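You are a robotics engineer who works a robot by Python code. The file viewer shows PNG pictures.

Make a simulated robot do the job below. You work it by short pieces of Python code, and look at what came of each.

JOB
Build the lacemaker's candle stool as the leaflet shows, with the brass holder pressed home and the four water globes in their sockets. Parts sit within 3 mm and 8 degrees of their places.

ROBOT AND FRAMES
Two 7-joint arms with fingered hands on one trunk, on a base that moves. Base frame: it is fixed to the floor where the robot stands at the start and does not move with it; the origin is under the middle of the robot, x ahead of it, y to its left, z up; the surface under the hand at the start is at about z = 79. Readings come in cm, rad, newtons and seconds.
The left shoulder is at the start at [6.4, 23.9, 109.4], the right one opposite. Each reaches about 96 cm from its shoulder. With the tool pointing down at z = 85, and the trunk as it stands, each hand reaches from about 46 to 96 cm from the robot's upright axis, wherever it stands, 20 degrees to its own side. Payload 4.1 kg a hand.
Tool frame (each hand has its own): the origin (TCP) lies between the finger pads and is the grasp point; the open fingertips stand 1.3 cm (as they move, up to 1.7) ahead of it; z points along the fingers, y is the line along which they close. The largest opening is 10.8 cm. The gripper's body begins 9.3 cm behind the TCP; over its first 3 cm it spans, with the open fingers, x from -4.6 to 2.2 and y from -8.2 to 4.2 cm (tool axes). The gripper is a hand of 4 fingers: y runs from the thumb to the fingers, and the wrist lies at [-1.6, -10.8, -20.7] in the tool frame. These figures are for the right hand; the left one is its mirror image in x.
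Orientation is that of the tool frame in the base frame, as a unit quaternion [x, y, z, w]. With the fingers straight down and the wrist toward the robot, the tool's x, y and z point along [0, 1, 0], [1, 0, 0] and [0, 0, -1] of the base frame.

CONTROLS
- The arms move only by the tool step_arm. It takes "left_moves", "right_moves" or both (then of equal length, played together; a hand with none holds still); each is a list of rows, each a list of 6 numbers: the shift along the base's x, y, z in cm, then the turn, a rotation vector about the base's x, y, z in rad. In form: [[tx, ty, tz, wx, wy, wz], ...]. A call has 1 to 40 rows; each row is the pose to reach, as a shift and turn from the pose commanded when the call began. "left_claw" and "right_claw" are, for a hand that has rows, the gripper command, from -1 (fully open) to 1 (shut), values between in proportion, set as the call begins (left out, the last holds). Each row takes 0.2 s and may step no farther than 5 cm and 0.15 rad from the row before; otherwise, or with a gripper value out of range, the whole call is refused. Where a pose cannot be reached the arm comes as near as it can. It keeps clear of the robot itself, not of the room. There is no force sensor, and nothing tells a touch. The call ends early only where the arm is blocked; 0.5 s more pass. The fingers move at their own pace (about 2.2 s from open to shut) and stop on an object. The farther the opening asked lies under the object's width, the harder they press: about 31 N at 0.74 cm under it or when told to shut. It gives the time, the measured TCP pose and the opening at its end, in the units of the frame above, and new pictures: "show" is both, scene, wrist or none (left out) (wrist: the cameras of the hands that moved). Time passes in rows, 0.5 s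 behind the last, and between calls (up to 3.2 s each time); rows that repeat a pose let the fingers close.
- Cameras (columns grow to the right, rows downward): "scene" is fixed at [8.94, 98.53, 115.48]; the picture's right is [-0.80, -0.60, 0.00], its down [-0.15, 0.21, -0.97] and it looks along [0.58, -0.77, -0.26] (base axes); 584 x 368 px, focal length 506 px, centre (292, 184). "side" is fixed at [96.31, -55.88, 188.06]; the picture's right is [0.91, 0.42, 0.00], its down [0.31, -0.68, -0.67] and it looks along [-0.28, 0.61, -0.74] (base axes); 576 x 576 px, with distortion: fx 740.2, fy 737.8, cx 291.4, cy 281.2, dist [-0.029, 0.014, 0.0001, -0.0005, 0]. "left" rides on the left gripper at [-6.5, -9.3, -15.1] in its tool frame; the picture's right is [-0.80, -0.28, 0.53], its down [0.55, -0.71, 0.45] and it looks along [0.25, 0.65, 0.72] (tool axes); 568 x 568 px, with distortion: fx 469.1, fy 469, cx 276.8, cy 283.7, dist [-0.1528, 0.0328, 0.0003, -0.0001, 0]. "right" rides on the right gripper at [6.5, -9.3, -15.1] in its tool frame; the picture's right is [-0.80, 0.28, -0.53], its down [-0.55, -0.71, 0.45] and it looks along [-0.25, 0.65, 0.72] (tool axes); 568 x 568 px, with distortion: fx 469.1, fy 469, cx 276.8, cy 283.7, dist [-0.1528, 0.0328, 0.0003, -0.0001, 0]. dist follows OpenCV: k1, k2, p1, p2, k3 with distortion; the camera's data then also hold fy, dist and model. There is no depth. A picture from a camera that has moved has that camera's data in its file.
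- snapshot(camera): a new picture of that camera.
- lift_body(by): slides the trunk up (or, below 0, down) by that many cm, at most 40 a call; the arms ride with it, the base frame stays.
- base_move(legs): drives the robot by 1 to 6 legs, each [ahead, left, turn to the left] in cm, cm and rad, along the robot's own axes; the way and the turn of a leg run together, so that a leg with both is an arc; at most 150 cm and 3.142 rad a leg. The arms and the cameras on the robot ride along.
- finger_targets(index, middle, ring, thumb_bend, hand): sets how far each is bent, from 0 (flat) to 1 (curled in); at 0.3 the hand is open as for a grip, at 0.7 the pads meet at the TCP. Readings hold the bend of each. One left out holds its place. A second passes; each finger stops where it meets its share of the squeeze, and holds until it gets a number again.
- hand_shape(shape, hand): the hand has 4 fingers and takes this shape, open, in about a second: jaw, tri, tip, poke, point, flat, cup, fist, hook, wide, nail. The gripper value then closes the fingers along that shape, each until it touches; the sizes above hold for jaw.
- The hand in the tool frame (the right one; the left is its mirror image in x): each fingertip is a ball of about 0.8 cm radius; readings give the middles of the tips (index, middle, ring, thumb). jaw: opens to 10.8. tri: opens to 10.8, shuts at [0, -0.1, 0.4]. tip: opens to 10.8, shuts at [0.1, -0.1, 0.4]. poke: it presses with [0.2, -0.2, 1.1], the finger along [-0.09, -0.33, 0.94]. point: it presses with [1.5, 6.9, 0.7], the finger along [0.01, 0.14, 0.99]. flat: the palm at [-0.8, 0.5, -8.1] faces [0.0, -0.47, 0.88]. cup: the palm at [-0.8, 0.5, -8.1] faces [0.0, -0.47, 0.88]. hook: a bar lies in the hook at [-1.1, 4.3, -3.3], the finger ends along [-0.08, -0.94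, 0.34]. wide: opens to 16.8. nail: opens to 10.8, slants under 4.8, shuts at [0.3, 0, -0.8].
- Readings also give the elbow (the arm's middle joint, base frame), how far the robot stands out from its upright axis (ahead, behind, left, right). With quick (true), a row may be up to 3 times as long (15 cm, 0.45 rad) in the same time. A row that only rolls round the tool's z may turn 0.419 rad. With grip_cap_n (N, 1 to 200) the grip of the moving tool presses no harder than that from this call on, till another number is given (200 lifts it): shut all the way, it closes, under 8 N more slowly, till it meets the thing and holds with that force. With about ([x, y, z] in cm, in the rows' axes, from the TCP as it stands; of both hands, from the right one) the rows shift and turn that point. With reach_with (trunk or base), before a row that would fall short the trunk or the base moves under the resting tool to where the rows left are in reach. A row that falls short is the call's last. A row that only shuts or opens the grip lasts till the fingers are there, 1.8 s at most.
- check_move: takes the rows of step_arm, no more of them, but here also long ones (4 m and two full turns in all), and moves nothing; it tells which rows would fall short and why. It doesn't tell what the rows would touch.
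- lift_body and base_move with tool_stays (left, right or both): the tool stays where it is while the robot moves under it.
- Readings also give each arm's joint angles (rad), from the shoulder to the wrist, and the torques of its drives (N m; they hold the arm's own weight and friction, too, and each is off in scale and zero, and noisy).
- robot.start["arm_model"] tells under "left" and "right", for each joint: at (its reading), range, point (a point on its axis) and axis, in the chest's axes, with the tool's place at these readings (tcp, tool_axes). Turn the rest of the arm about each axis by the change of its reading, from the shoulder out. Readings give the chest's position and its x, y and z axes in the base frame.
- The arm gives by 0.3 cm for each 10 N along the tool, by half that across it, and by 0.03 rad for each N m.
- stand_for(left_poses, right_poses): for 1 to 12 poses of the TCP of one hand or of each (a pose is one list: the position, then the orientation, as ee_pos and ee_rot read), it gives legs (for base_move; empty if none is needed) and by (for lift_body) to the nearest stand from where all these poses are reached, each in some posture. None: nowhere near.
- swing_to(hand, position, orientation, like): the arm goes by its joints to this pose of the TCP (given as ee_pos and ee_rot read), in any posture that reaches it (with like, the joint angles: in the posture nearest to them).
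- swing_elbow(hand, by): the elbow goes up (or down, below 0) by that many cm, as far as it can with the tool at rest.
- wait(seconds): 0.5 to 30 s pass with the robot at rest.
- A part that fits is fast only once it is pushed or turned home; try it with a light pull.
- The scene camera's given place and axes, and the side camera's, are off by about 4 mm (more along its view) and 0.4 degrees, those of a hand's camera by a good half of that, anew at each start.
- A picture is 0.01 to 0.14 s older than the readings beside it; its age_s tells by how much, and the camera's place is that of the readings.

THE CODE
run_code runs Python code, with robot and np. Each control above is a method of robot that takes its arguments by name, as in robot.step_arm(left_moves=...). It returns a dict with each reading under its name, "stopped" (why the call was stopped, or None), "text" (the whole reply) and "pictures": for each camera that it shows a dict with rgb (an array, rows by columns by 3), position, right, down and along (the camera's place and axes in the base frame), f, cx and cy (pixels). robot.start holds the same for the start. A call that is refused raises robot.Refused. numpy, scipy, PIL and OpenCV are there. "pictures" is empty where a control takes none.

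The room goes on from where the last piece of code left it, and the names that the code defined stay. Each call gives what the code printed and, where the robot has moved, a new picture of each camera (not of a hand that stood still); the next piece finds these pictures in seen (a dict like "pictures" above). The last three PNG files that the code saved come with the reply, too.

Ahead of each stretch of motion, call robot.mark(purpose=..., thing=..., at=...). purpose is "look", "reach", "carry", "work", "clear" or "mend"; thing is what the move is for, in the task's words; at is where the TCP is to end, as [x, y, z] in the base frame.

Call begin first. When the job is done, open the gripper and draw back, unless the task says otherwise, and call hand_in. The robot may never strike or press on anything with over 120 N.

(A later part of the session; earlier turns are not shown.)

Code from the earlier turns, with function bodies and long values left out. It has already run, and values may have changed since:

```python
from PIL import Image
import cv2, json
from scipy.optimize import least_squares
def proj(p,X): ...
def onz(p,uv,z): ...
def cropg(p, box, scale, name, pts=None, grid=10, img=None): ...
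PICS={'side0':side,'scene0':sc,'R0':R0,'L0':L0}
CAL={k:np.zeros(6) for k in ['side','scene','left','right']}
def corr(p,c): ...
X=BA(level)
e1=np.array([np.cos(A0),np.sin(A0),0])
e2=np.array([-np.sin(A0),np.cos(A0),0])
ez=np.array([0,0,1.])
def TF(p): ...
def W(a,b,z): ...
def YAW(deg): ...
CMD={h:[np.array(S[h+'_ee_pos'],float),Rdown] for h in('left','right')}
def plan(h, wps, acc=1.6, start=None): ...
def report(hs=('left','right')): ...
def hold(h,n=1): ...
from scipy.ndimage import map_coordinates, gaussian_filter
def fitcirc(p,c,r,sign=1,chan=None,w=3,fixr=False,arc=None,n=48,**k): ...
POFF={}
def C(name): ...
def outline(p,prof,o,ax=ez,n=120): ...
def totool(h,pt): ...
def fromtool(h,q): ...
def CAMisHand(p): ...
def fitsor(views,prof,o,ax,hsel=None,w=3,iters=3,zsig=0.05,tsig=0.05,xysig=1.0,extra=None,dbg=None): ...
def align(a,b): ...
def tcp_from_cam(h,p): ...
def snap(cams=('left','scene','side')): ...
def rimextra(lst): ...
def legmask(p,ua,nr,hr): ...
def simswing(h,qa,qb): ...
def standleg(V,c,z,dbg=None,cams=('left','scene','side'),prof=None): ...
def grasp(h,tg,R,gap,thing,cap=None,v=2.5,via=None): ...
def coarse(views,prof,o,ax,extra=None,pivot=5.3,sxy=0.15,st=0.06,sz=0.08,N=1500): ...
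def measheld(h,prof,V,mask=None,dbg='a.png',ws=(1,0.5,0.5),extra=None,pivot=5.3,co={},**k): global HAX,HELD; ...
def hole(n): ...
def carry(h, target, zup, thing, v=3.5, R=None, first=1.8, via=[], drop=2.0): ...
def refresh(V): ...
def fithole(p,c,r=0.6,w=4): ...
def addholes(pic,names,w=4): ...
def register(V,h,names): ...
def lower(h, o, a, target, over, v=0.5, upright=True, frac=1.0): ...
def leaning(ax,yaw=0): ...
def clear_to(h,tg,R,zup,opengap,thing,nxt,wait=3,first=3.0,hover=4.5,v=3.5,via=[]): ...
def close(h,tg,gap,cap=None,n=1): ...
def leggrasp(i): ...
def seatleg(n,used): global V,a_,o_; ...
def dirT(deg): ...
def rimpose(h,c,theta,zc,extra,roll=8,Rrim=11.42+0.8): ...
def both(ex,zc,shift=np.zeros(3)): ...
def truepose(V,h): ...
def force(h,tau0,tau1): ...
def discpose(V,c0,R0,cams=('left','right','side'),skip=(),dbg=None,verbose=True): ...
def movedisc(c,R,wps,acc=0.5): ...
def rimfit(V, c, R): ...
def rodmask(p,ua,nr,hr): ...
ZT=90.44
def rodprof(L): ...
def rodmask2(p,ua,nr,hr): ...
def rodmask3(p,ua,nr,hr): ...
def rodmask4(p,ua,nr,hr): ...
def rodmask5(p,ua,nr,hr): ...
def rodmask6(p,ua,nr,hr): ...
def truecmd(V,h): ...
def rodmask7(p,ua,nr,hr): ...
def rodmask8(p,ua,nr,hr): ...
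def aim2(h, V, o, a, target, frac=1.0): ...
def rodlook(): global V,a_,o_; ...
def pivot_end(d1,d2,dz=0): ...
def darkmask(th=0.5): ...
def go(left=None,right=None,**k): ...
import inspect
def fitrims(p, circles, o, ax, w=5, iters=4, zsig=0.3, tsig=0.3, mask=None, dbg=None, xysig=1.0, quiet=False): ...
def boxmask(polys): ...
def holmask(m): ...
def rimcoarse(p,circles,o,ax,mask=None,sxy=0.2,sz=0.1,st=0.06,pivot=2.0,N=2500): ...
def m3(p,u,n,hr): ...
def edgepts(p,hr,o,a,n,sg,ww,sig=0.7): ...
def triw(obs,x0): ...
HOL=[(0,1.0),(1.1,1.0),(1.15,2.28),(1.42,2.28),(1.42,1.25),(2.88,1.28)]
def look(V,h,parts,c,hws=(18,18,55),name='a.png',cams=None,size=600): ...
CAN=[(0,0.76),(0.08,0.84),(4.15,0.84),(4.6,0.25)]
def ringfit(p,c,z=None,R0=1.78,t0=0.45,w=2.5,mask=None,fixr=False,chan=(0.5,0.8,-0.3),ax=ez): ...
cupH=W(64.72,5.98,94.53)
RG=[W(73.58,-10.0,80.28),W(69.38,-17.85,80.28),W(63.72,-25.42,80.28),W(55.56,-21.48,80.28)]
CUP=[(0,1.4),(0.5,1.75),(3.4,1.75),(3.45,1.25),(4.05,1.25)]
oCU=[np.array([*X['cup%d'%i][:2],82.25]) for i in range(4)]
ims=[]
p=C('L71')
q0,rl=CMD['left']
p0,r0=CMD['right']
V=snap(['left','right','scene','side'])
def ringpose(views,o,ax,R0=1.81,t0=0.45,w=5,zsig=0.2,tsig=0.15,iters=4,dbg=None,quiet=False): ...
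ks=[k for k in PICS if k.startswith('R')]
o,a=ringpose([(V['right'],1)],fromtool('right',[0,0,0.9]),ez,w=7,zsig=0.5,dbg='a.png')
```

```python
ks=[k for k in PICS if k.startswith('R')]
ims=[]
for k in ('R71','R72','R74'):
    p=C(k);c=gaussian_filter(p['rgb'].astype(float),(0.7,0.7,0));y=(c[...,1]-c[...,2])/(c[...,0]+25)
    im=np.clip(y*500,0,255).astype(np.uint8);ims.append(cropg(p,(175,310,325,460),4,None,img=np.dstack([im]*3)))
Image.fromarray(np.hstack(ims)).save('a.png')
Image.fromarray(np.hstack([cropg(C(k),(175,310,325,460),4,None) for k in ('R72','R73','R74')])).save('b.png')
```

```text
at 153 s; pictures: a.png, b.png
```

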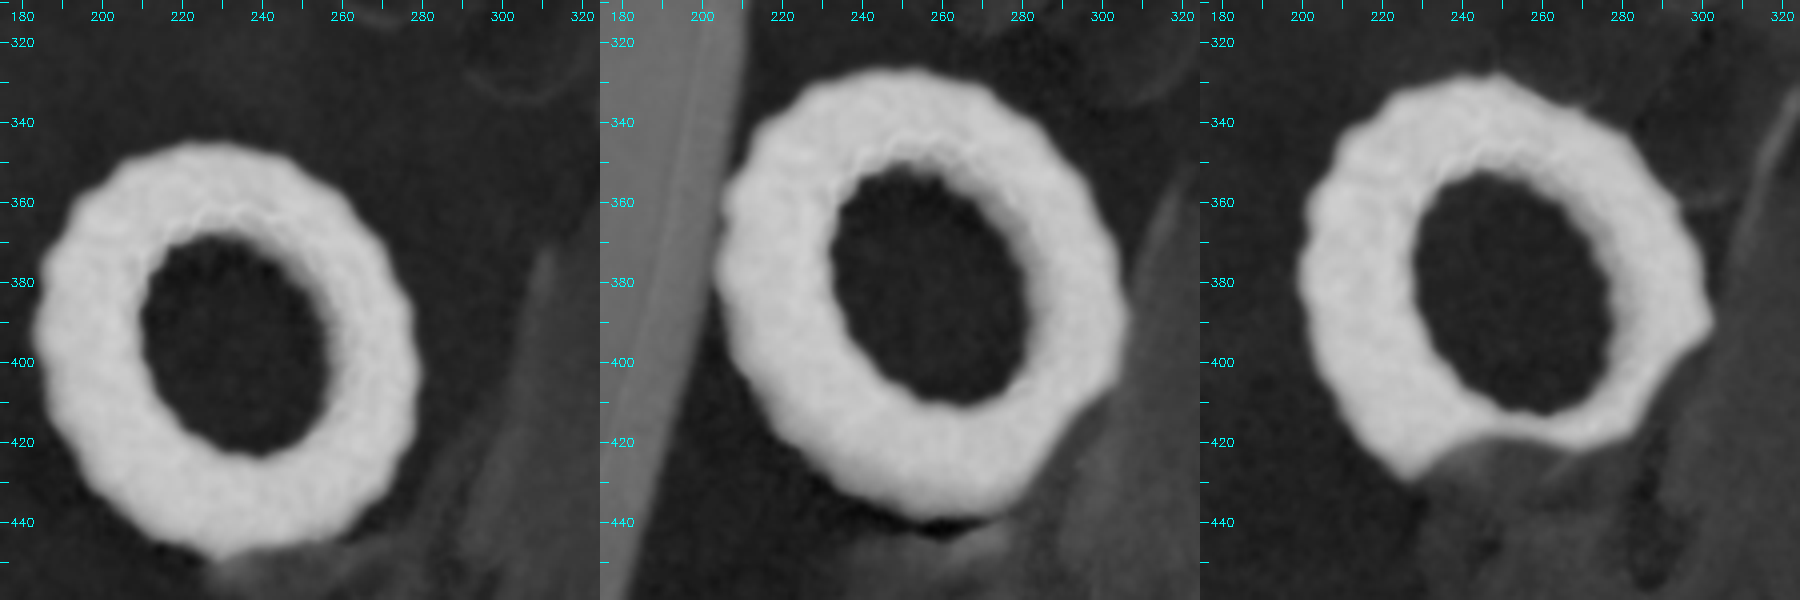

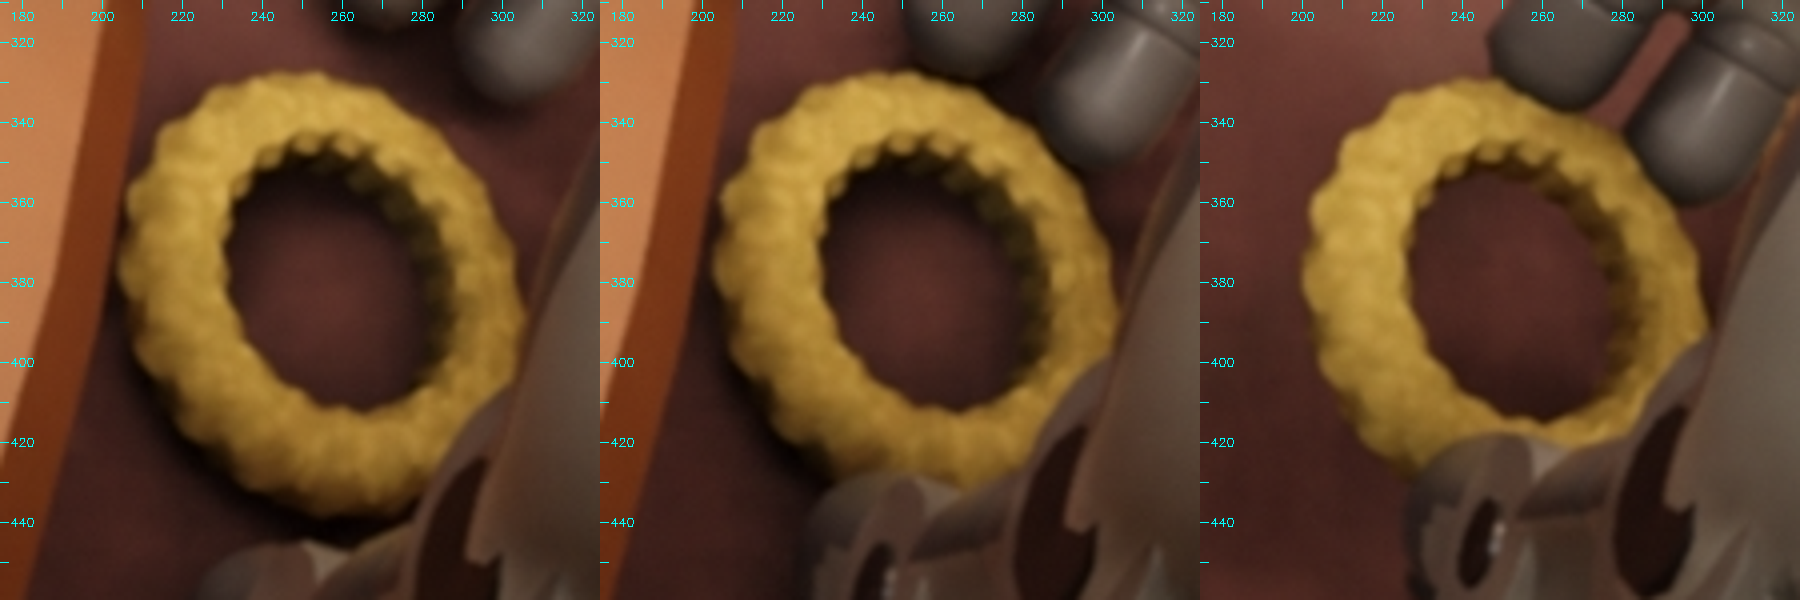

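```python
for R0,t0 in((1.76,0.53),(1.80,0.53),(1.78,0.5),(1.78,0.56)):
    print(R0,t0)
    for k in ('R58','R71','R72'):
        o,a=ringpose([(C(k),1)],(RG[0] if k!='R58' else RG[2])+[0,0,0.05],ez,R0=R0,t0=t0,zsig=0.5,tsig=0.01,w=6);pp,rr=tcp_from_cam('right',PICS[k]);print('   ',k,rr.inv().apply(o-pp))
o,a=ringpose([(V['right'],1)],fromtool('right',[0.15,0,1.0]),ez,R0=1.78,t0=0.53,w=7,zsig=0.5,dbg='a.png');print(totool('right',o))
```

```text
1.76 0.53
ring [ 63.33 -24.99  80.94] tilt [ 0.46 -1.25] res 0.36 [138]
    R58 [-12.9    0.26   4.03]
ring [73.29 -9.83 80.95] tilt [ 0.73 -1.16] res 0.5 [135]
    R71 [ 0.17 -0.28  2.66]
ring [73.22 -9.94 80.88] tilt [ 0.78 -1.39] res 0.41 [111]
    R72 [ 0.24 -0.34  0.46]
1.8 0.53
ring [ 63.57 -25.31  80.6 ] tilt [ 0.59 -1.31] res 0.48 [138]
    R58 [-13.26   0.43   4.37]
ring [73.49 -9.96 80.58] tilt [ 0.74 -1.12] res 0.4 [137]
    R71 [ 0.04 -0.08  3.03]
ring [ 73.42 -10.07  80.57] tilt [ 0.96 -1.27] res 0.48 [114]
    R72 [ 0.11 -0.14  0.77]
1.78 0.5
ring [ 63.33 -24.97  80.99] tilt [ 1.06 -1.51] res 0.68 [136]
    R58 [-12.88   0.25   3.98]
ring [73.4  -9.88 80.81] tilt [ 1.02 -0.7 ] res 0.45 [137]
    R71 [ 0.12 -0.17  2.8 ]
ring [ 73.36 -10.01  80.73] tilt [ 0.74 -1.25] res 0.5 [114]
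    R72 [ 0.17 -0.2   0.61]
1.78 0.56
ring [ 63.55 -25.29  80.59] tilt [ 0.41 -1.27] res 0.24 [138]
    R58 [-13.24   0.42   4.37]
ring [73.43 -9.93 80.63] tilt [ 0.38 -1.1 ] res 0.48 [130]
    R71 [ 0.07 -0.14  2.98]
ring [ 73.36 -10.04  80.6 ] tilt [ 0.33 -1.29] res 0.48 [109]
    R72 [ 0.14 -0.2   0.74]
ring [73.23 -9.77 83.42] tilt [ 2.36 -1.3 ] res 0.41 [117]
[ 0.31 -0.42  0.62]
at 153 s; pictures: a.png
```

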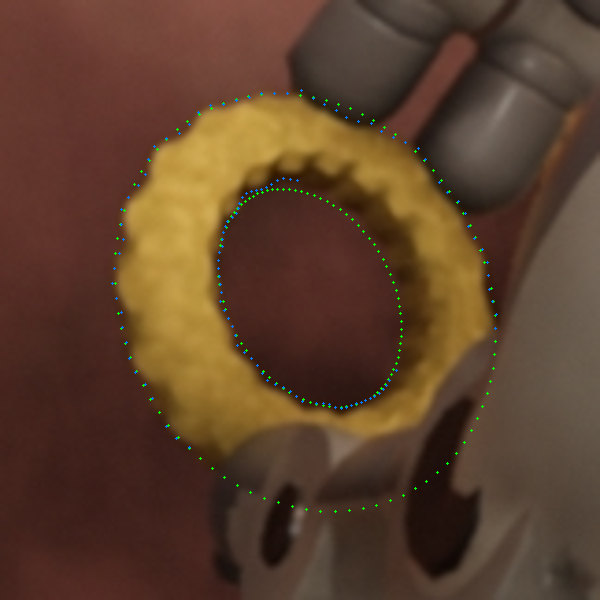

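```python
RP=dict(R0=1.805,t0=0.56)
o,a=ringpose([(V['right'],1)],fromtool('right',[0.15,0,1.0]),ez,w=7,zsig=0.5,**RP);print(totool('right',o))
ZG=85.1
tg=np.array([*oCU[0][:2],ZG])
q0,rl=CMD['left'];p0,r0=CMD['right']
pl=plan('left',[(np.array([tg[0],tg[1],98.5]),YAW(0),4.2,5),(tg+[0,0,2.6],YAW(0),3.5)])
pr=plan('right',[(W(73.8,-13,85.6),None,2.5,2),(W(74,-25,85.6),None,2.5,2),(W(74,-26.5,84.8),None,2)])
robot.mark(purpose='reach',thing='first socket',at=[float(v) for v in tg])
go(left=pl,right=pr)
V=snap(['left','right','scene','side'])
o,a=ringpose([(V['right'],1)],fromtool('right',[0.15,-0.2,1.0]),ez,w=7,zsig=0.5,**RP);print(totool('right',o))
CUP=[(0,1.2),(0.3,1.4),(0.7,1.45),(3.0,1.62),(3.4,1.72),(3.45,1.25),(4.05,1.25)]
p=V['left'];u=proj(p,oCU[0]+2*ez)[0].astype(int);hw=75
Image.fromarray(np.hstack([cropg(p,(u[0]-hw,u[1]-hw,u[0]+hw,u[1]+hw),5.8,None,q) for q in (None,outline(p,CUP,oCU[0],ez,90))])).save('a.png')
```

```text
ring [73.37 -9.88 83.13] tilt [ 2.69 -0.95] res 0.51 [113]
[ 0.2  -0.28  0.91]
t 155.7 rows 12
left table [56.09 29.98 87.78] err [ 0.01 -0.03  0.08] rot err deg [-0.5  -0.09 -0.44] gap 5.18
   tips [[-0.01, 3.34, 0.43], [0.98, -0.39, -5.1], [2.73, -0.69, -5.98], [0.27, -3.35, 0.33]] torq [9.38, 10.91, 8.23, -1.47, 0.35, -0.26, -0.02]
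right table [ 73.73 -26.46  84.94] err [-0.27  0.04  0.14] rot err deg [-0.18 -0.14 -0.03] gap 1.13
   tips [[0.97, 1.33, 0.43], [-0.93, 1.28, 0.47], [-2.7, -0.85, -5.99], [0.07, -1.47, 0.27]] torq [28.6, 9.89, 8.87, -0.65, 0.35, -0.69, -0.1]
ring [ 73.56 -26.38  84.05] tilt [-0.04 -0.08] res 0.0 [2]
[ 0.06 -0.27  1.  ]
at 156 s; pictures: scene, right, left, side, a.png
```

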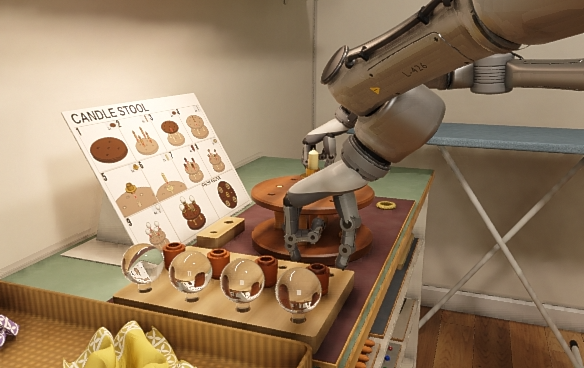

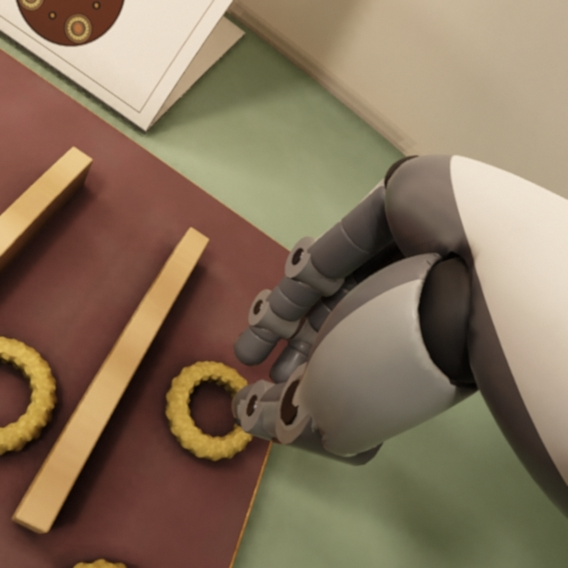

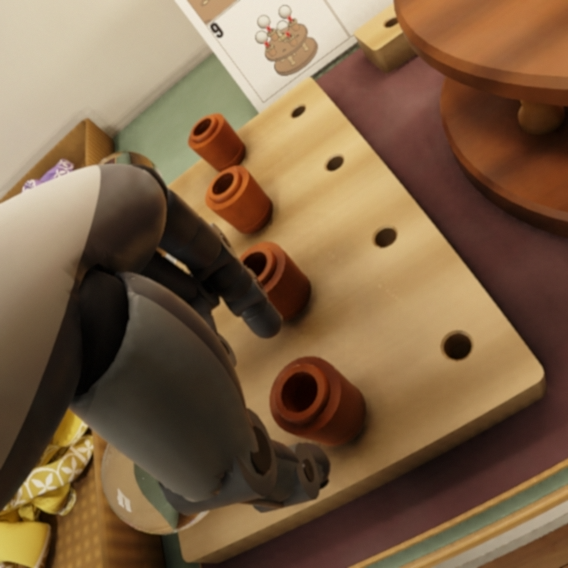

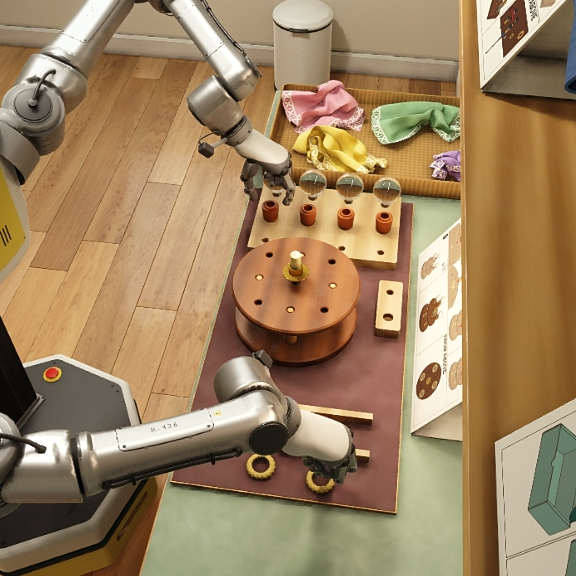

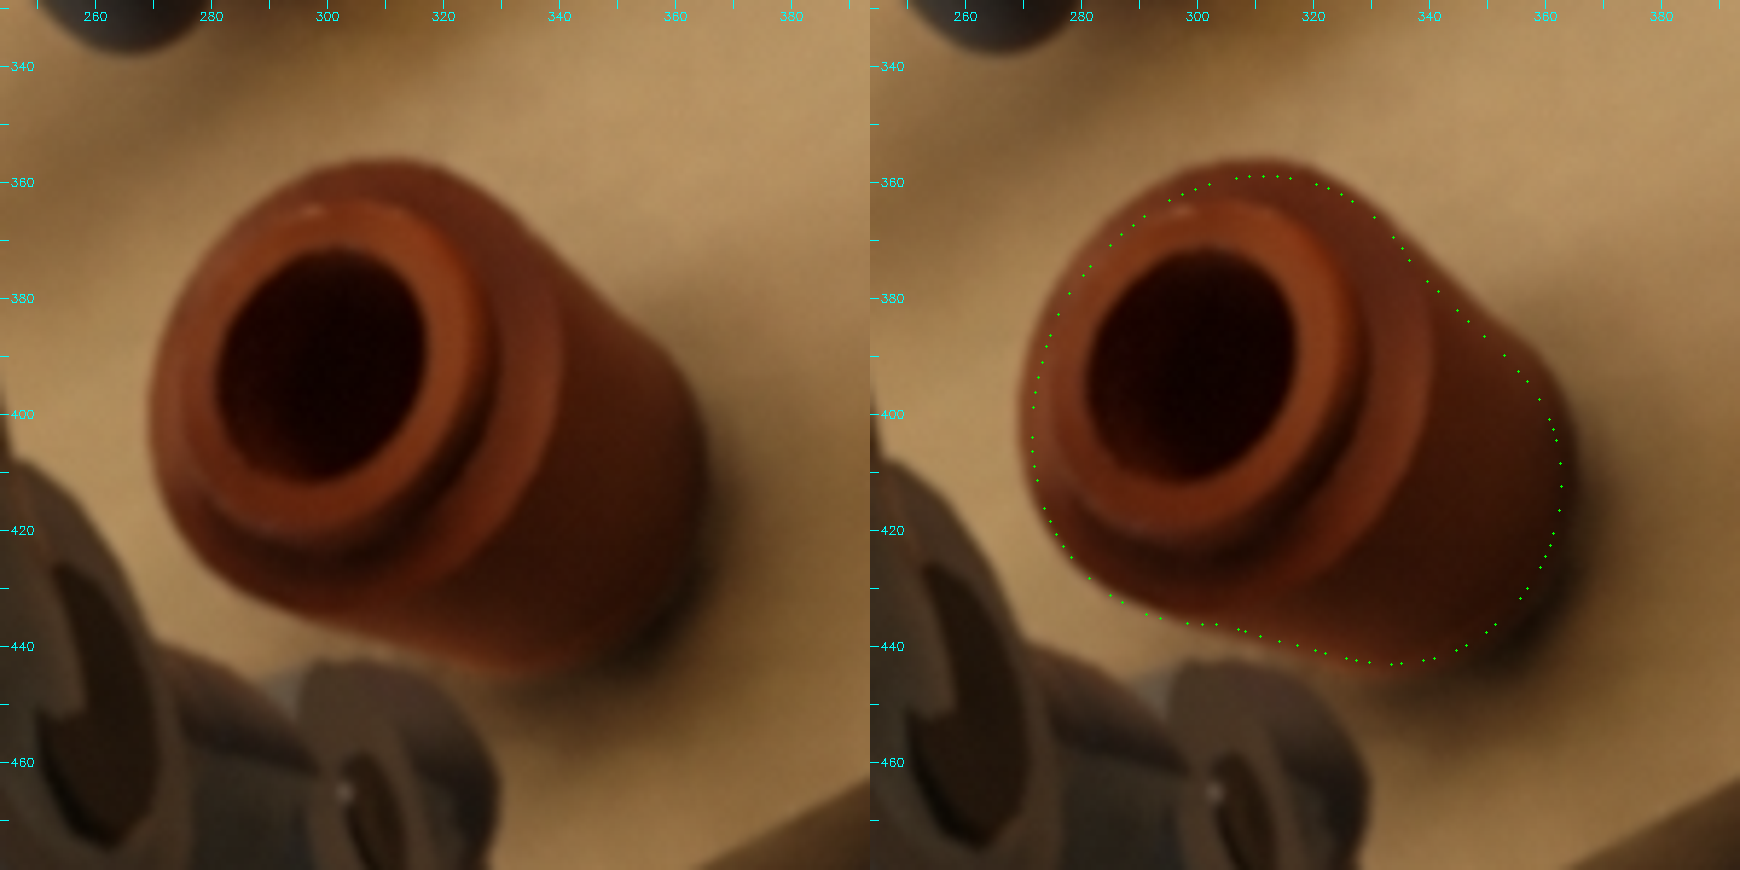

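```python
o,a=ringpose([(V['right'],1)],W(73.5,-26.0,80.35),ez,w=12,zsig=0.02,tsig=0.02,**RP)
cc,rr,rms,tg_=ringfit(V['side'],W(73.5,-26.2,80.28),w=4,fixr=True,R0=1.82,t0=0.38);print(TF(cc))
p=V['left']
for r_top,r_bot,hs in((1.77,1.54,3.45),(1.75,1.52,3.45),(1.75,1.55,3.5),(1.75,1.5,3.4)):
    CUP=[(0,1.25),(0.3,r_bot-0.05),(0.7,r_bot),(hs,r_top),(hs+0.02,1.25),(4.05,1.25)]
    cupex=rimextra([(4.05,0.85,0,354)])
    o,a=fitsor([(V['left'],None,1),(V['side'],None,.5)],CUP,oCU[0],ez,w=4,zsig=0.1,tsig=0.01,extra=cupex)
CUP=[(0,1.25),(0.3,1.47),(0.7,1.52),(3.45,1.75),(3.47,1.25),(4.05,1.25)]
o,a=fitsor([(V['left'],None,1),(V['side'],None,.5)],CUP,oCU[0],ez,w=4,zsig=0.1,tsig=0.01,extra=cupex,dbg='a.png')
for z,r,sg in((86.3,0.85,1),(86.3,1.2,-1)):
    out=fitcirc(p,np.array([*o[:2],z]),r,sign=sg,w=3);print(TF(out[0]),out[1:])
truecmd(V,'left')
```

```text
ring [ 73.48 -26.29  80.36] tilt [ 0.45 -0.74] res 0.49 [136]
[ 73.45 -26.16  80.28]
fit: origin [56.2  30.03 82.37] shift [0.13 0.02 0.12] tilt deg [-2.46 -1.69] med res 0.18 n [174, 132]
fit: origin [56.18 30.06 82.43] shift [0.11 0.05 0.18] tilt deg [-2.54 -2.33] med res 0.23 n [179, 131]
fit: origin [56.12 29.92 82.44] shift [ 0.04 -0.09  0.19] tilt deg [-1.86 -0.18] med res 0.24 n [190, 132]
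fit: origin [56.17 30.06 82.5 ] shift [0.09 0.04 0.25] tilt deg [-2.8  -2.66] med res 0.3 n [187, 130]
fit: origin [56.18 30.06 82.43] shift [0.11 0.05 0.18] tilt deg [-2.54 -2.33] med res 0.23 n [179, 131]
[56.09 29.96 86.3 ] (np.float64(0.8790175581169409), np.float64(0.06701973795321198))
[56.12 29.98 86.3 ] (np.float64(1.2629888612866051), np.float64(0.23364565483893626))
left true-cmd [ 0.01 -0.11  0.18] [-0.46  0.06 -0.27] read-cmd [ 0.01 -0.11  0.18]
at 156 s; pictures: a.png
```

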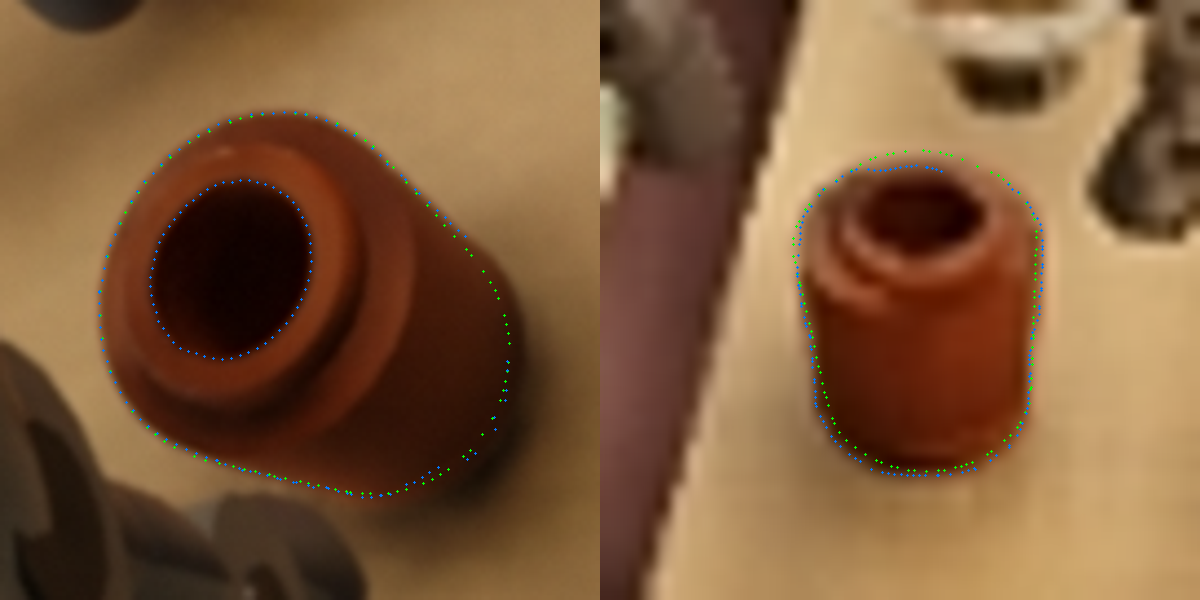

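```python
RG[0]=W(73.47,-26.28,80.28)
tg=W(56.08,30.02,ZG)
go(left=plan('left',[(tg,None,1.0)]),quiet=True)
V=snap(['left']);out=fitcirc(V['left'],W(56.09,29.97,86.3),0.88,sign=1,w=5);print(TF(out[0]),out[1:],totool('left',out[0]))
go(left=hold('left',1),lgap=0,cap=14)
V=snap(['left','side','scene']);out=fitcirc(V['left'],W(56.09,29.97,86.3),0.88,sign=1,w=5);print(TF(out[0]),out[1:],totool('left',out[0]))
cropg(V['left'],(200,300,380,480),5,'a.png')
```

```text
[55.96 29.97 86.3 ] (np.float64(0.8776482258074929), np.float64(0.08663639195409295)) [ 0.01  0.18 -1.1 ]
t 158.7 rows 1
left table [55.87 29.99 85.17] err [-0.21 -0.03  0.07] rot err deg [-0.34 -0.11 -0.44] gap 2.91
   tips [[-0.12, 2.15, 0.39], [1.01, -0.46, -5.57], [2.66, -0.71, -6.5], [0.04, -2.19, 0.34]] torq [9.62, 11.31, 7.89, -0.71, 0.61, -0.21, -0.09]
[55.72 30.08 86.3 ] (np.float64(0.9069429776745341), np.float64(0.2653524182757607)) [ 0.12 -0.09 -1.08]
at 159 s; pictures: scene, right, left, side, a.png
```

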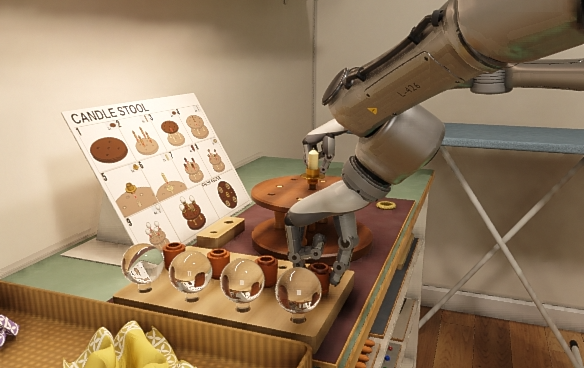

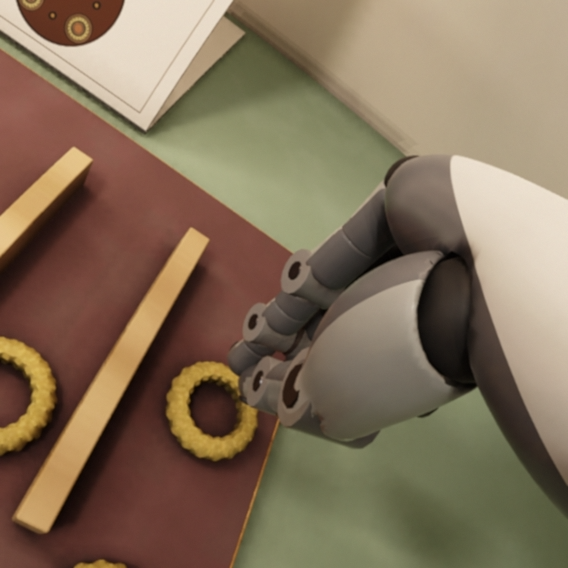

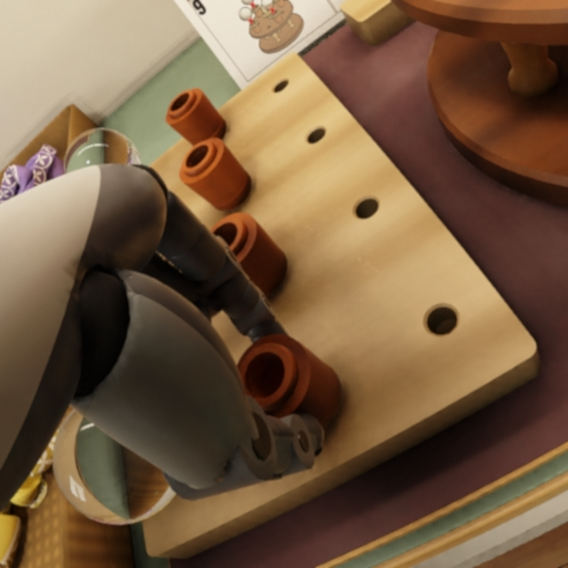

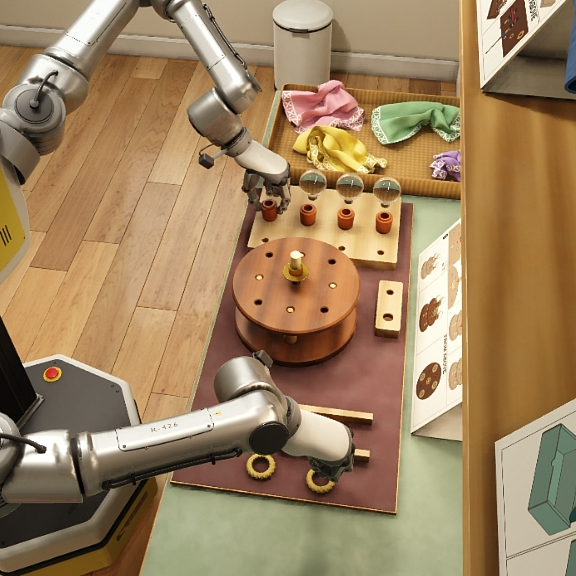

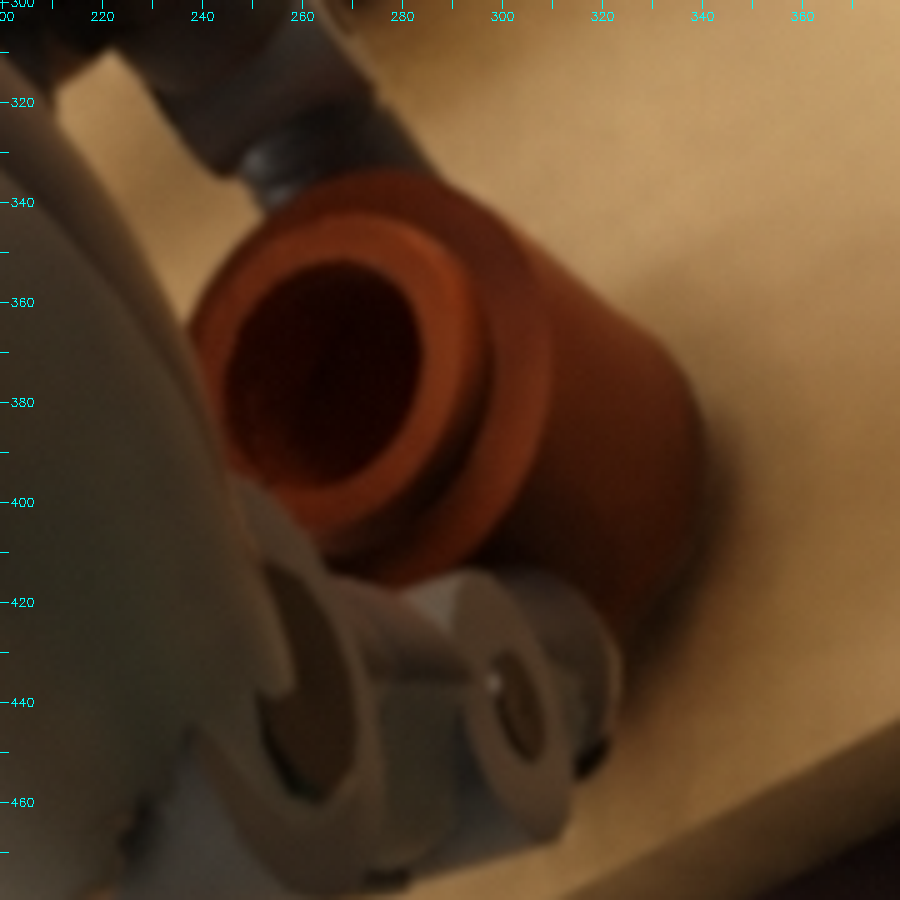

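```python
HELD=np.array([0.02,0.15,2.95]);HAX=np.array([0.025,-0.05,-1]);HAX/=np.linalg.norm(HAX)
def top(n,z=ZT): return np.array([*X[n][:2],z])
def carry2(h,target,zup,thing,R,first=1.8,nudge=0,v=4.0,drop=2.0,via=[],other=None):
    p0,r0=CMD[h];R=align(R.apply(HAX),ez)*R;tp=np.array(target)-R.apply(HELD)
    robot.mark(purpose='carry',thing=thing,at=[float(x) for x in tp-[0,0,drop]])
    p1=p0+nudge
    ps=plan(h,[(p1+[0,0,first],r0,1.0,0),(np.array([p1[0],p1[1],zup]),r0,v,3.5)]+via+[(np.array([tp[0],tp[1],max(zup,tp[2]+0.5)]),R,v,2.0),(tp,R,1.8)])
    kw={h:ps};kw.update(other or {});go(quiet=True,**kw)
carry2('left',top('s6',ZT+2.0),97.6,'first socket',YAW(-12),nudge=0.15*e1)
V=snap(['left','side','scene']);report(['left']);register(V,'left',['s0','s2','s6','s8']);pL,RL=truecmd(V,'left')
o=pL+RL.apply(HELD);a=RL.apply(HAX)
CUP=[(-1.2,0.55),(0,0.55),(0,1.25),(0.3,1.47),(0.7,1.52),(3.45,1.75),(3.47,1.25),(4.05,1.25)]
look(V,'left',[(CUP,o,a)],o+1.2*ez,hws=(24,24,70))
look(V,'left',[],o+1.2*ez,hws=(24,24,70),name='b.png')
```

```text
left table [58.97  0.11 95.66] err [0.03 0.02 0.27] rot err deg [-0.19  0.09 -0.38] gap 2.87
   tips [[-0.12, 2.15, 0.39], [0.94, -0.33, -6.33], [2.74, -0.39, -7.05], [0.11, -2.29, 0.38]] torq [20.76, 7.61, 9.13, -1.87, 0.18, -0.23, -0.07]
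registered on ['s0', 's2'] [0.05 0.06 0.05] [0.05 0.06 0.19] res 8.6
left true-cmd [-0.01  0.05  0.18] [-0.26  0.06 -0.19] read-cmd [0.03 0.02 0.27]
at 162 s; pictures: scene, left, side, a.png, b.png
```

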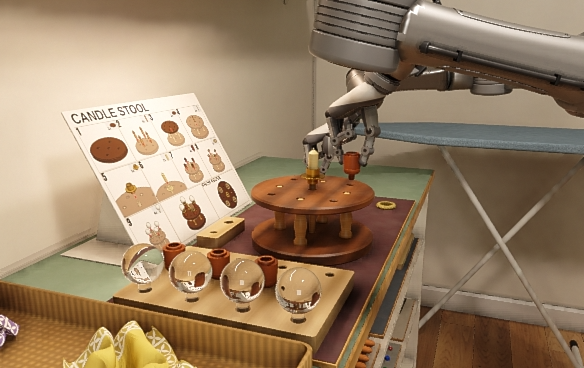

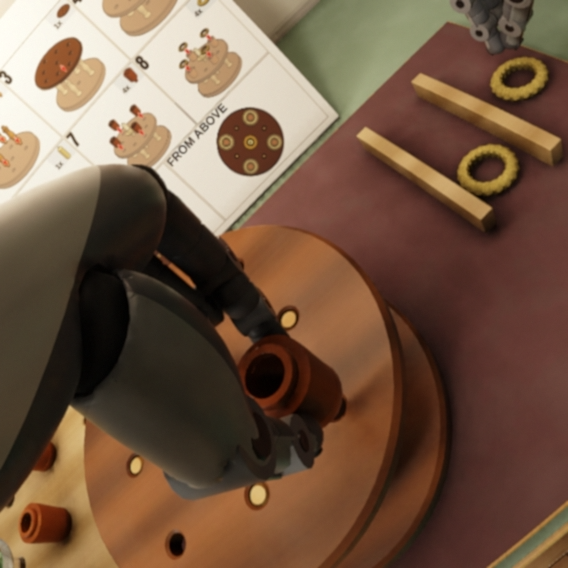

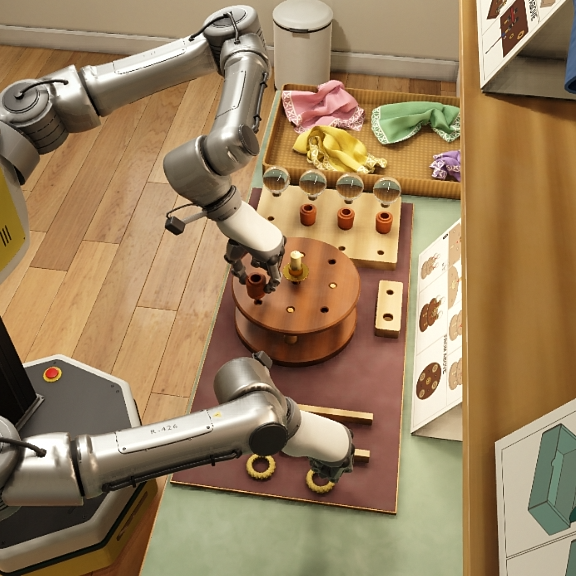

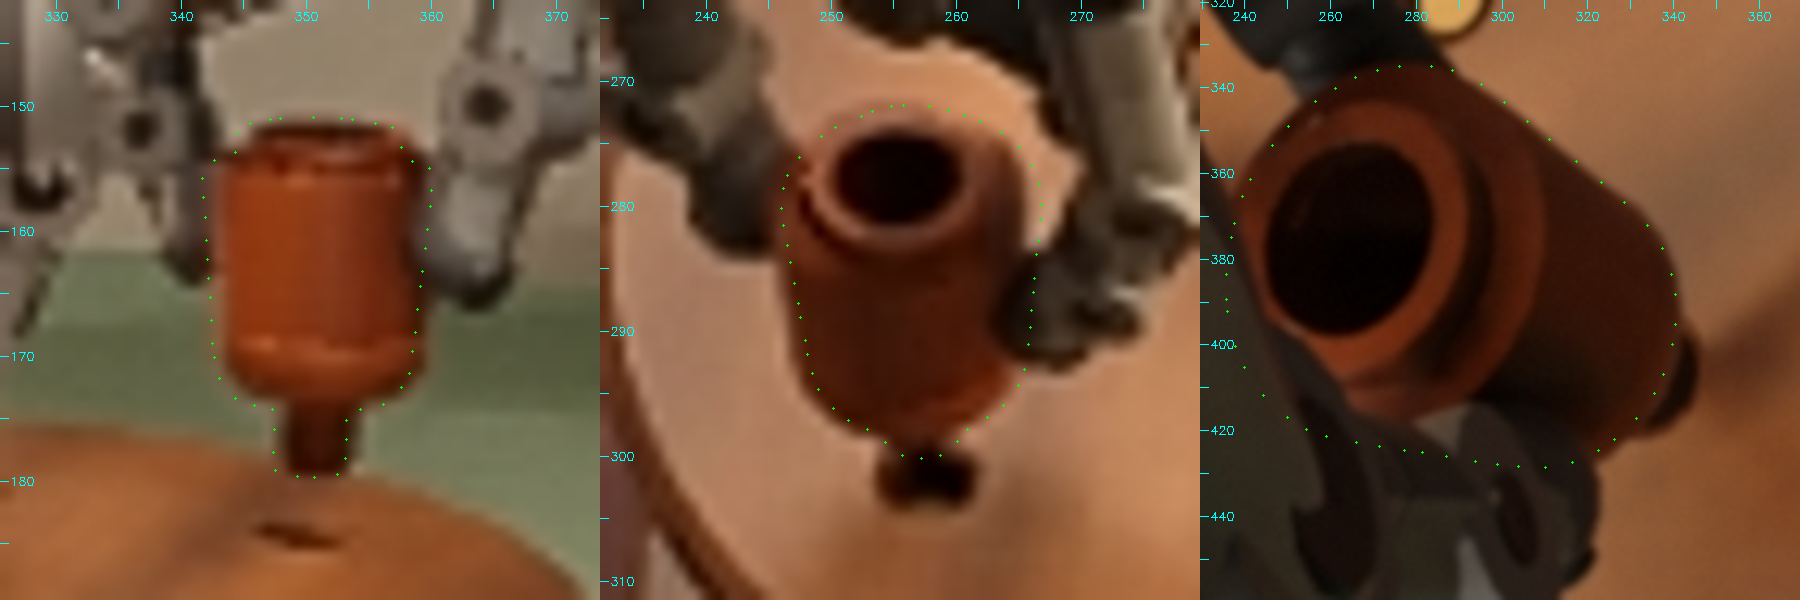

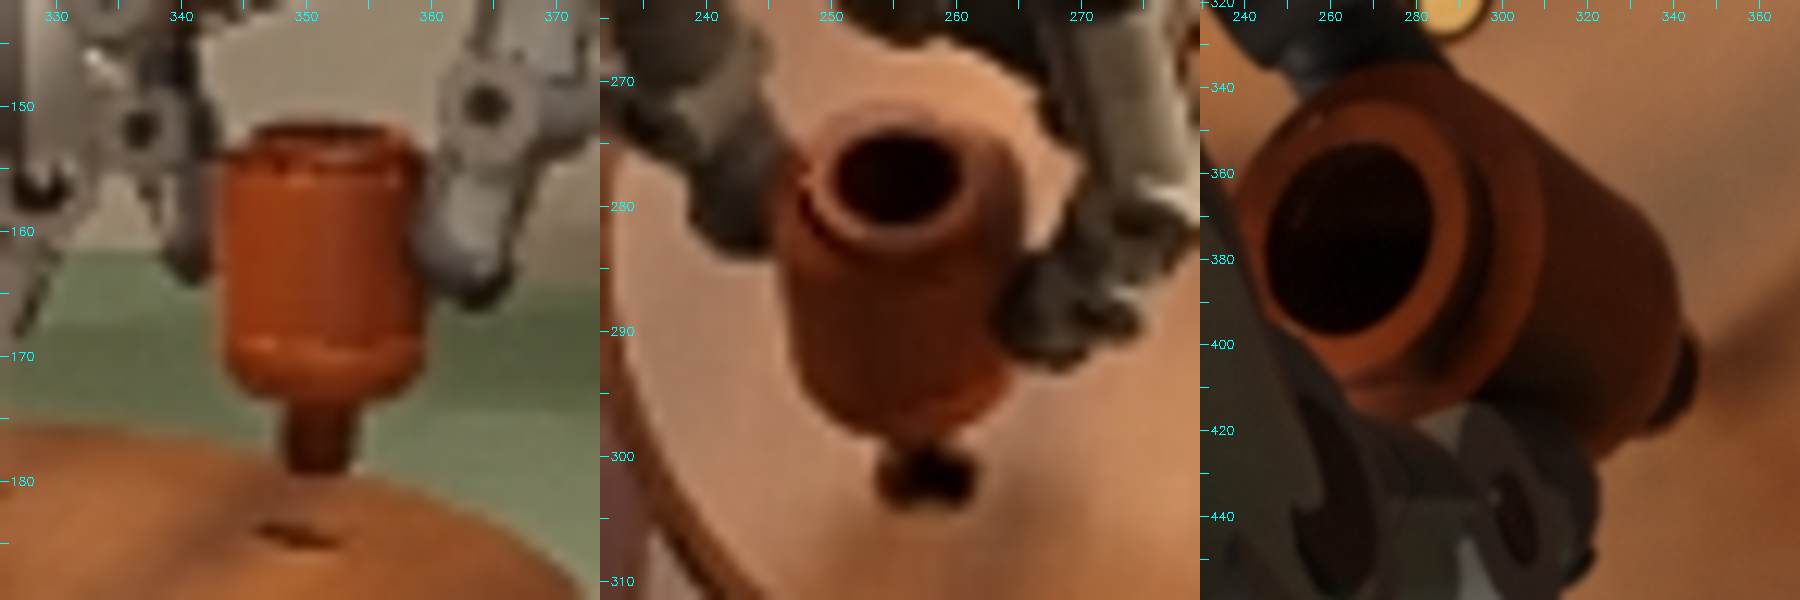

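```python
def register(V,h,names,quiet=False):
    k={'left':'L','right':'R'}[h]+V['tag'];p=corr(PICS[k],CAL[h]);obs=[]
    for n in names:
        c0=X[n];u=proj(p,c0)[0]
        if (u<14).any() or (u>553).any(): continue
        try: c,r_,rms=fithole(p,c0)
        except Exception: continue
        if 0.52<r_<0.7 and rms<0.3 and np.linalg.norm(c-c0)<0.35: obs.append((n,c0,proj(p,c)[0]))
    POFF.pop(k,None);V[h]=C(k)
    if obs:
        f=lambda x: np.r_[((proj(corr(p,x),[o[1] for o in obs])-[o[2] for o in obs])/0.4).ravel(),x/np.array([.07]*3+[.0015]*3)]
        r=least_squares(f,np.zeros(6),loss='soft_l1',f_scale=2);POFF[k]=r.x;V[h]=C(k)
        if not quiet: print('registered on',[o[0] for o in obs],r.x[:3],np.degrees(r.x[3:]),'res',np.abs(r.fun[:-6]).max().round(1))
register(V,'left',['s0']);truecmd(V,'left')
for n in ['s%d'%i for i in range(9)]:
    out=[]
    for p in (C('side58'),V['side'],corr(PICS['L'+V['tag']],CAL['left']),C('L74'),C('R70')):
        try: c,r_,rms=fithole(p,X[n]);out.append('%s r%.2f e%.2f'%(TF(c-X[n])[:2],r_,rms))
        except Exception: out.append('-')
    print(n,TF(X[n]),out)
print(proj(V['scene'],top('s6')),proj(V['side'],top('s6')))
```

```text
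registered on ['s0'] [0.11 0.03 0.  ] [ 0.02 -0.06  0.04] res 0.4
left true-cmd [-0.05 -0.04  0.18] [-0.24  0.14 -0.37] read-cmd [0.03 0.02 0.27]
s0 [58.96 11.78 90.35] ['[-0.05  0.05] r0.62 e0.10', '[-0.57 -0.39] r1.36 e0.09', '[0.14 0.15] r0.56 e0.09', '-', '[0.   0.01] r0.59 e0.10']
s1 [64.76 12.58 90.35] ['[-0.19  0.65] r0.37 e0.20', '[-0.16 -0.03] r1.03 e0.05', '[0.28 0.27] r0.62 e0.09', '[-0.32 -0.28] r0.49 e0.10', '[-0.01  0.02] r0.67 e0.08']
s2 [70.56 11.78 90.35] ['[-0.05  0.02] r0.64 e0.01', '[ 0.08 -0.02] r0.62 e0.10', '[ 0.03 -0.31] r0.58 e0.19', '[ 0.26 -0.13] r0.58 e0.13', '[ 0.01 -0.02] r0.58 e0.08']
s3 [58.16  5.98 90.35] ['[-0.04  0.07] r0.82 e0.15', '[-0.58 -0.21] r0.91 e0.09', '[-0.49 -0.4 ] r0.74 e0.04', '[ 0.04 -0.13] r0.65 e0.08', '[-0.01 -0.01] r0.62 e0.01']
s4 [64.76  5.98 90.35] ['[-0.3 -0. ] r0.55 e0.20', '[-0.13 -0.34] r0.42 e0.22', '[-0.5  -0.05] r0.56 e0.20', '[-0.31  0.07] r0.59 e0.29', '[ 0.04 -0.52] r0.68 e0.32']
s5 [71.36  5.98 90.35] ['[-0.18  0.64] r0.29 e0.10', '[-0.57 -0.2 ] r0.20 e0.34', '[ 0.4  -0.79] r0.78 e0.24', '[0.04 0.05] r0.47 e0.09', '[ 0.05 -0.05] r0.61 e0.01']
s6 [58.96  0.18 90.35] ['[-0.04  0.06] r0.64 e0.10', '[0.01 0.04] r0.65 e0.20', '[0.22 0.16] r0.72 e0.10', '[ 0.04 -0.16] r0.60 e0.20', '-']
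s7 [64.76 -0.62 90.35] ['[-0.19  0.6 ] r0.29 e0.15', '[0.03 0.01] r0.83 e0.10', '[-1.13 -0.76] r1.07 e0.05', '[ 0.1  -0.16] r0.69 e0.16', '[-0.04 -0.12] r0.52 e0.26']
s8 [70.56  0.18 90.35] ['[-0.05 -0.01] r0.62 e0.11', '[ 0.06 -0.02] r0.62 e0.18', '[-0.62  0.51] r0.73 e0.11', '[ 0.04 -0.17] r0.63 e0.02', '[ 0.12 -0.2 ] r0.63 e0.61']
[[350.1  183.83]] [[257.45 301.62]]
at 162 s; pictures: none, as the robot has not moved
```

```python
def shift2(pa,pb,c,hw=6):
    u=proj(pa,c)[0];A=gaussian_filter(np.log(pa['rgb'].astype(float).sum(2)+60),0.8);B=gaussian_filter(np.log(pb['rgb'].astype(float).sum(2)+60),0.8)
    yy,xx=np.mgrid[-hw:hw+1,-hw:hw+1];a=map_coordinates(A,[yy+u[1],xx+u[0]],order=3).ravel()
    f=lambda x: map_coordinates(B,[yy+u[1]+x[1],xx+u[0]+x[0]],order=3).ravel()*(1+x[2])+x[3]-a
    r=least_squares(f,[0,0,0,0.]);return r.x[:2],np.std(r.fun)
def topshift(pa,pb,names):
    for n in names:
        d,e=shift2(pa,pb,X[n]);u=proj(pa,X[n])[0]
        print(n,d.round(2),round(e,3),TF(onz(pa,u+d,X[n][2])-X[n])[:2] if True else '')
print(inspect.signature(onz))
topshift(C('side58'),V['side'],['s2','s5','s8','s7','s6'])
print('scene');topshift(C('scene58'),V['scene'],['s0','s1','s2','s5','s8','s6','s3'])
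for nm,c in(('ring',RG[3]),('cup3',X['cup3']),('glo3',X['glo3'])): print(nm,shift2(C('side58'),V['side'],c,14),shift2(C('scene58'),V['scene'],c,14))
```

```text
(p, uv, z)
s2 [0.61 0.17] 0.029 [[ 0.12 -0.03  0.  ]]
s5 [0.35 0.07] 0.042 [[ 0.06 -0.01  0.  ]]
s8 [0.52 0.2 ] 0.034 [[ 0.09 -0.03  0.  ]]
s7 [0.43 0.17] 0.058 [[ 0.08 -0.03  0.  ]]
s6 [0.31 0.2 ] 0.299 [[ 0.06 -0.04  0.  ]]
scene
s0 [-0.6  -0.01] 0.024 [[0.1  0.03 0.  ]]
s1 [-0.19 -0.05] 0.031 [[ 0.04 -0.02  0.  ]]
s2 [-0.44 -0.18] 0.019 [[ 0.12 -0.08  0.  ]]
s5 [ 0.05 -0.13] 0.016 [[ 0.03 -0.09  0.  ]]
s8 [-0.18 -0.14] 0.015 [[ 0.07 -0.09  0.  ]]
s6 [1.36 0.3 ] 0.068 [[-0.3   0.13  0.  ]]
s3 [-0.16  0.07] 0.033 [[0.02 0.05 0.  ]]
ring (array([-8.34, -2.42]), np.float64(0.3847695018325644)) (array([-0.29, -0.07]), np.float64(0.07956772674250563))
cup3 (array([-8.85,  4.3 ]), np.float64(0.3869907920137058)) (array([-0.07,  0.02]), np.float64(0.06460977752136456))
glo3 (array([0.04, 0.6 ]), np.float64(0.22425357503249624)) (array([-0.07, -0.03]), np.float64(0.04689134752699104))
at 162 s; pictures: none, as the robot has not moved
```

```python
X0={k:v.copy() for k,v in X.items()}
for i in range(9): X['s%d'%i]=X0['s%d'%i]+0.08*e1-0.03*e2
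register(V,'left',['s0']);pL,RL=truecmd(V,'left')
def mkcup(rb,rt,hs,rl=1.25): return [(-1.2,0.42),(-1.1,0.53),(0,0.55),(0,1.15),(0.3,rb-0.12),(0.7,rb),(hs-0.35,rt-0.05),(hs-0.1,rt),(hs,rt-0.05),(hs+0.02,rl),(4.0,rl),(4.05,rl-0.06)]
cupex=rimextra([(4.05,0.87,0,354)])
def mCL(p,u,n,hr):
    if CAMisHand(p):
        return (u[:,1]<425)&~((u[:,0]<246)&(u[:,1]>360))&~((u[:,1]>398)&(u[:,0]<325))&((hr[:,0]>2.5)|(u[:,1]<385))
    if p['f']<600: return (hr[:,0]<1.2)|(hr[:,0]>3.6)
    return (hr[:,0]<1.5)&(hr[:,0]>0.05)|(hr[:,0]>3.3)
o0=pL+RL.apply(HELD);a0=RL.apply(HAX)
for rb,rt,hs in((1.52,1.75,3.45),(1.56,1.72,3.45),(1.58,1.7,3.45),(1.58,1.72,3.5),(1.58,1.72,3.4)):
    CUP=mkcup(rb,rt,hs);o,a=fitsor([(V['left'],mCL,1),(V['scene'],mCL,1.5),(V['side'],mCL,1)],CUP,o0,a0,w=3,zsig=0.2,tsig=0.05,extra=cupex)
CUP=mkcup(1.57,1.72,3.45);o,a=fitsor([(V['left'],mCL,1),(V['scene'],mCL,1.5),(V['side'],mCL,1)],CUP,o0,a0,w=3,zsig=0.2,tsig=0.05,extra=cupex,dbg='a.png')
print('tip',TF(o-1.2*a),'hole',TF(X['s6']),RL.inv().apply(o-pL),RL.inv().apply(a))
```

```text
registered on ['s0'] [ 0.1  -0.02  0.03] [-0.02 -0.06  0.03] res 0.4
left true-cmd [ 0.01 -0.08  0.19] [-0.25  0.11 -0.4 ] read-cmd [0.03 0.02 0.27]
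fit: origin [58.83  0.03 92.58] shift [-0.14 -0.06 -0.05] tilt deg [0.94 1.11] med res 0.32 n [97, 86, 90]
fit: origin [58.83  0.07 92.61] shift [-0.14 -0.02 -0.02] tilt deg [0.81 0.42] med res 0.39 n [102, 89, 91]
fit: origin [58.84  0.09 92.62] shift [-0.13 -0.   -0.01] tilt deg [0.67 0.13] med res 0.39 n [98, 89, 95]
fit: origin [58.84  0.09 92.62] shift [-0.13 -0.   -0.01] tilt deg [0.6  0.09] med res 0.39 n [95, 87, 92]
fit: origin [58.84  0.09 92.61] shift [-0.13 -0.   -0.02] tilt deg [0.73 0.14] med res 0.32 n [97, 89, 73]
fit: origin [58.83  0.08 92.62] shift [-0.14 -0.01 -0.02] tilt deg [0.77 0.25] med res 0.38 n [101, 89, 93]
tip [58.81  0.07 91.42] hole [59.04  0.15 90.35] [-0.02  0.02  2.97] [ 0.03 -0.04 -1.  ]
at 162 s; pictures: a.png
```

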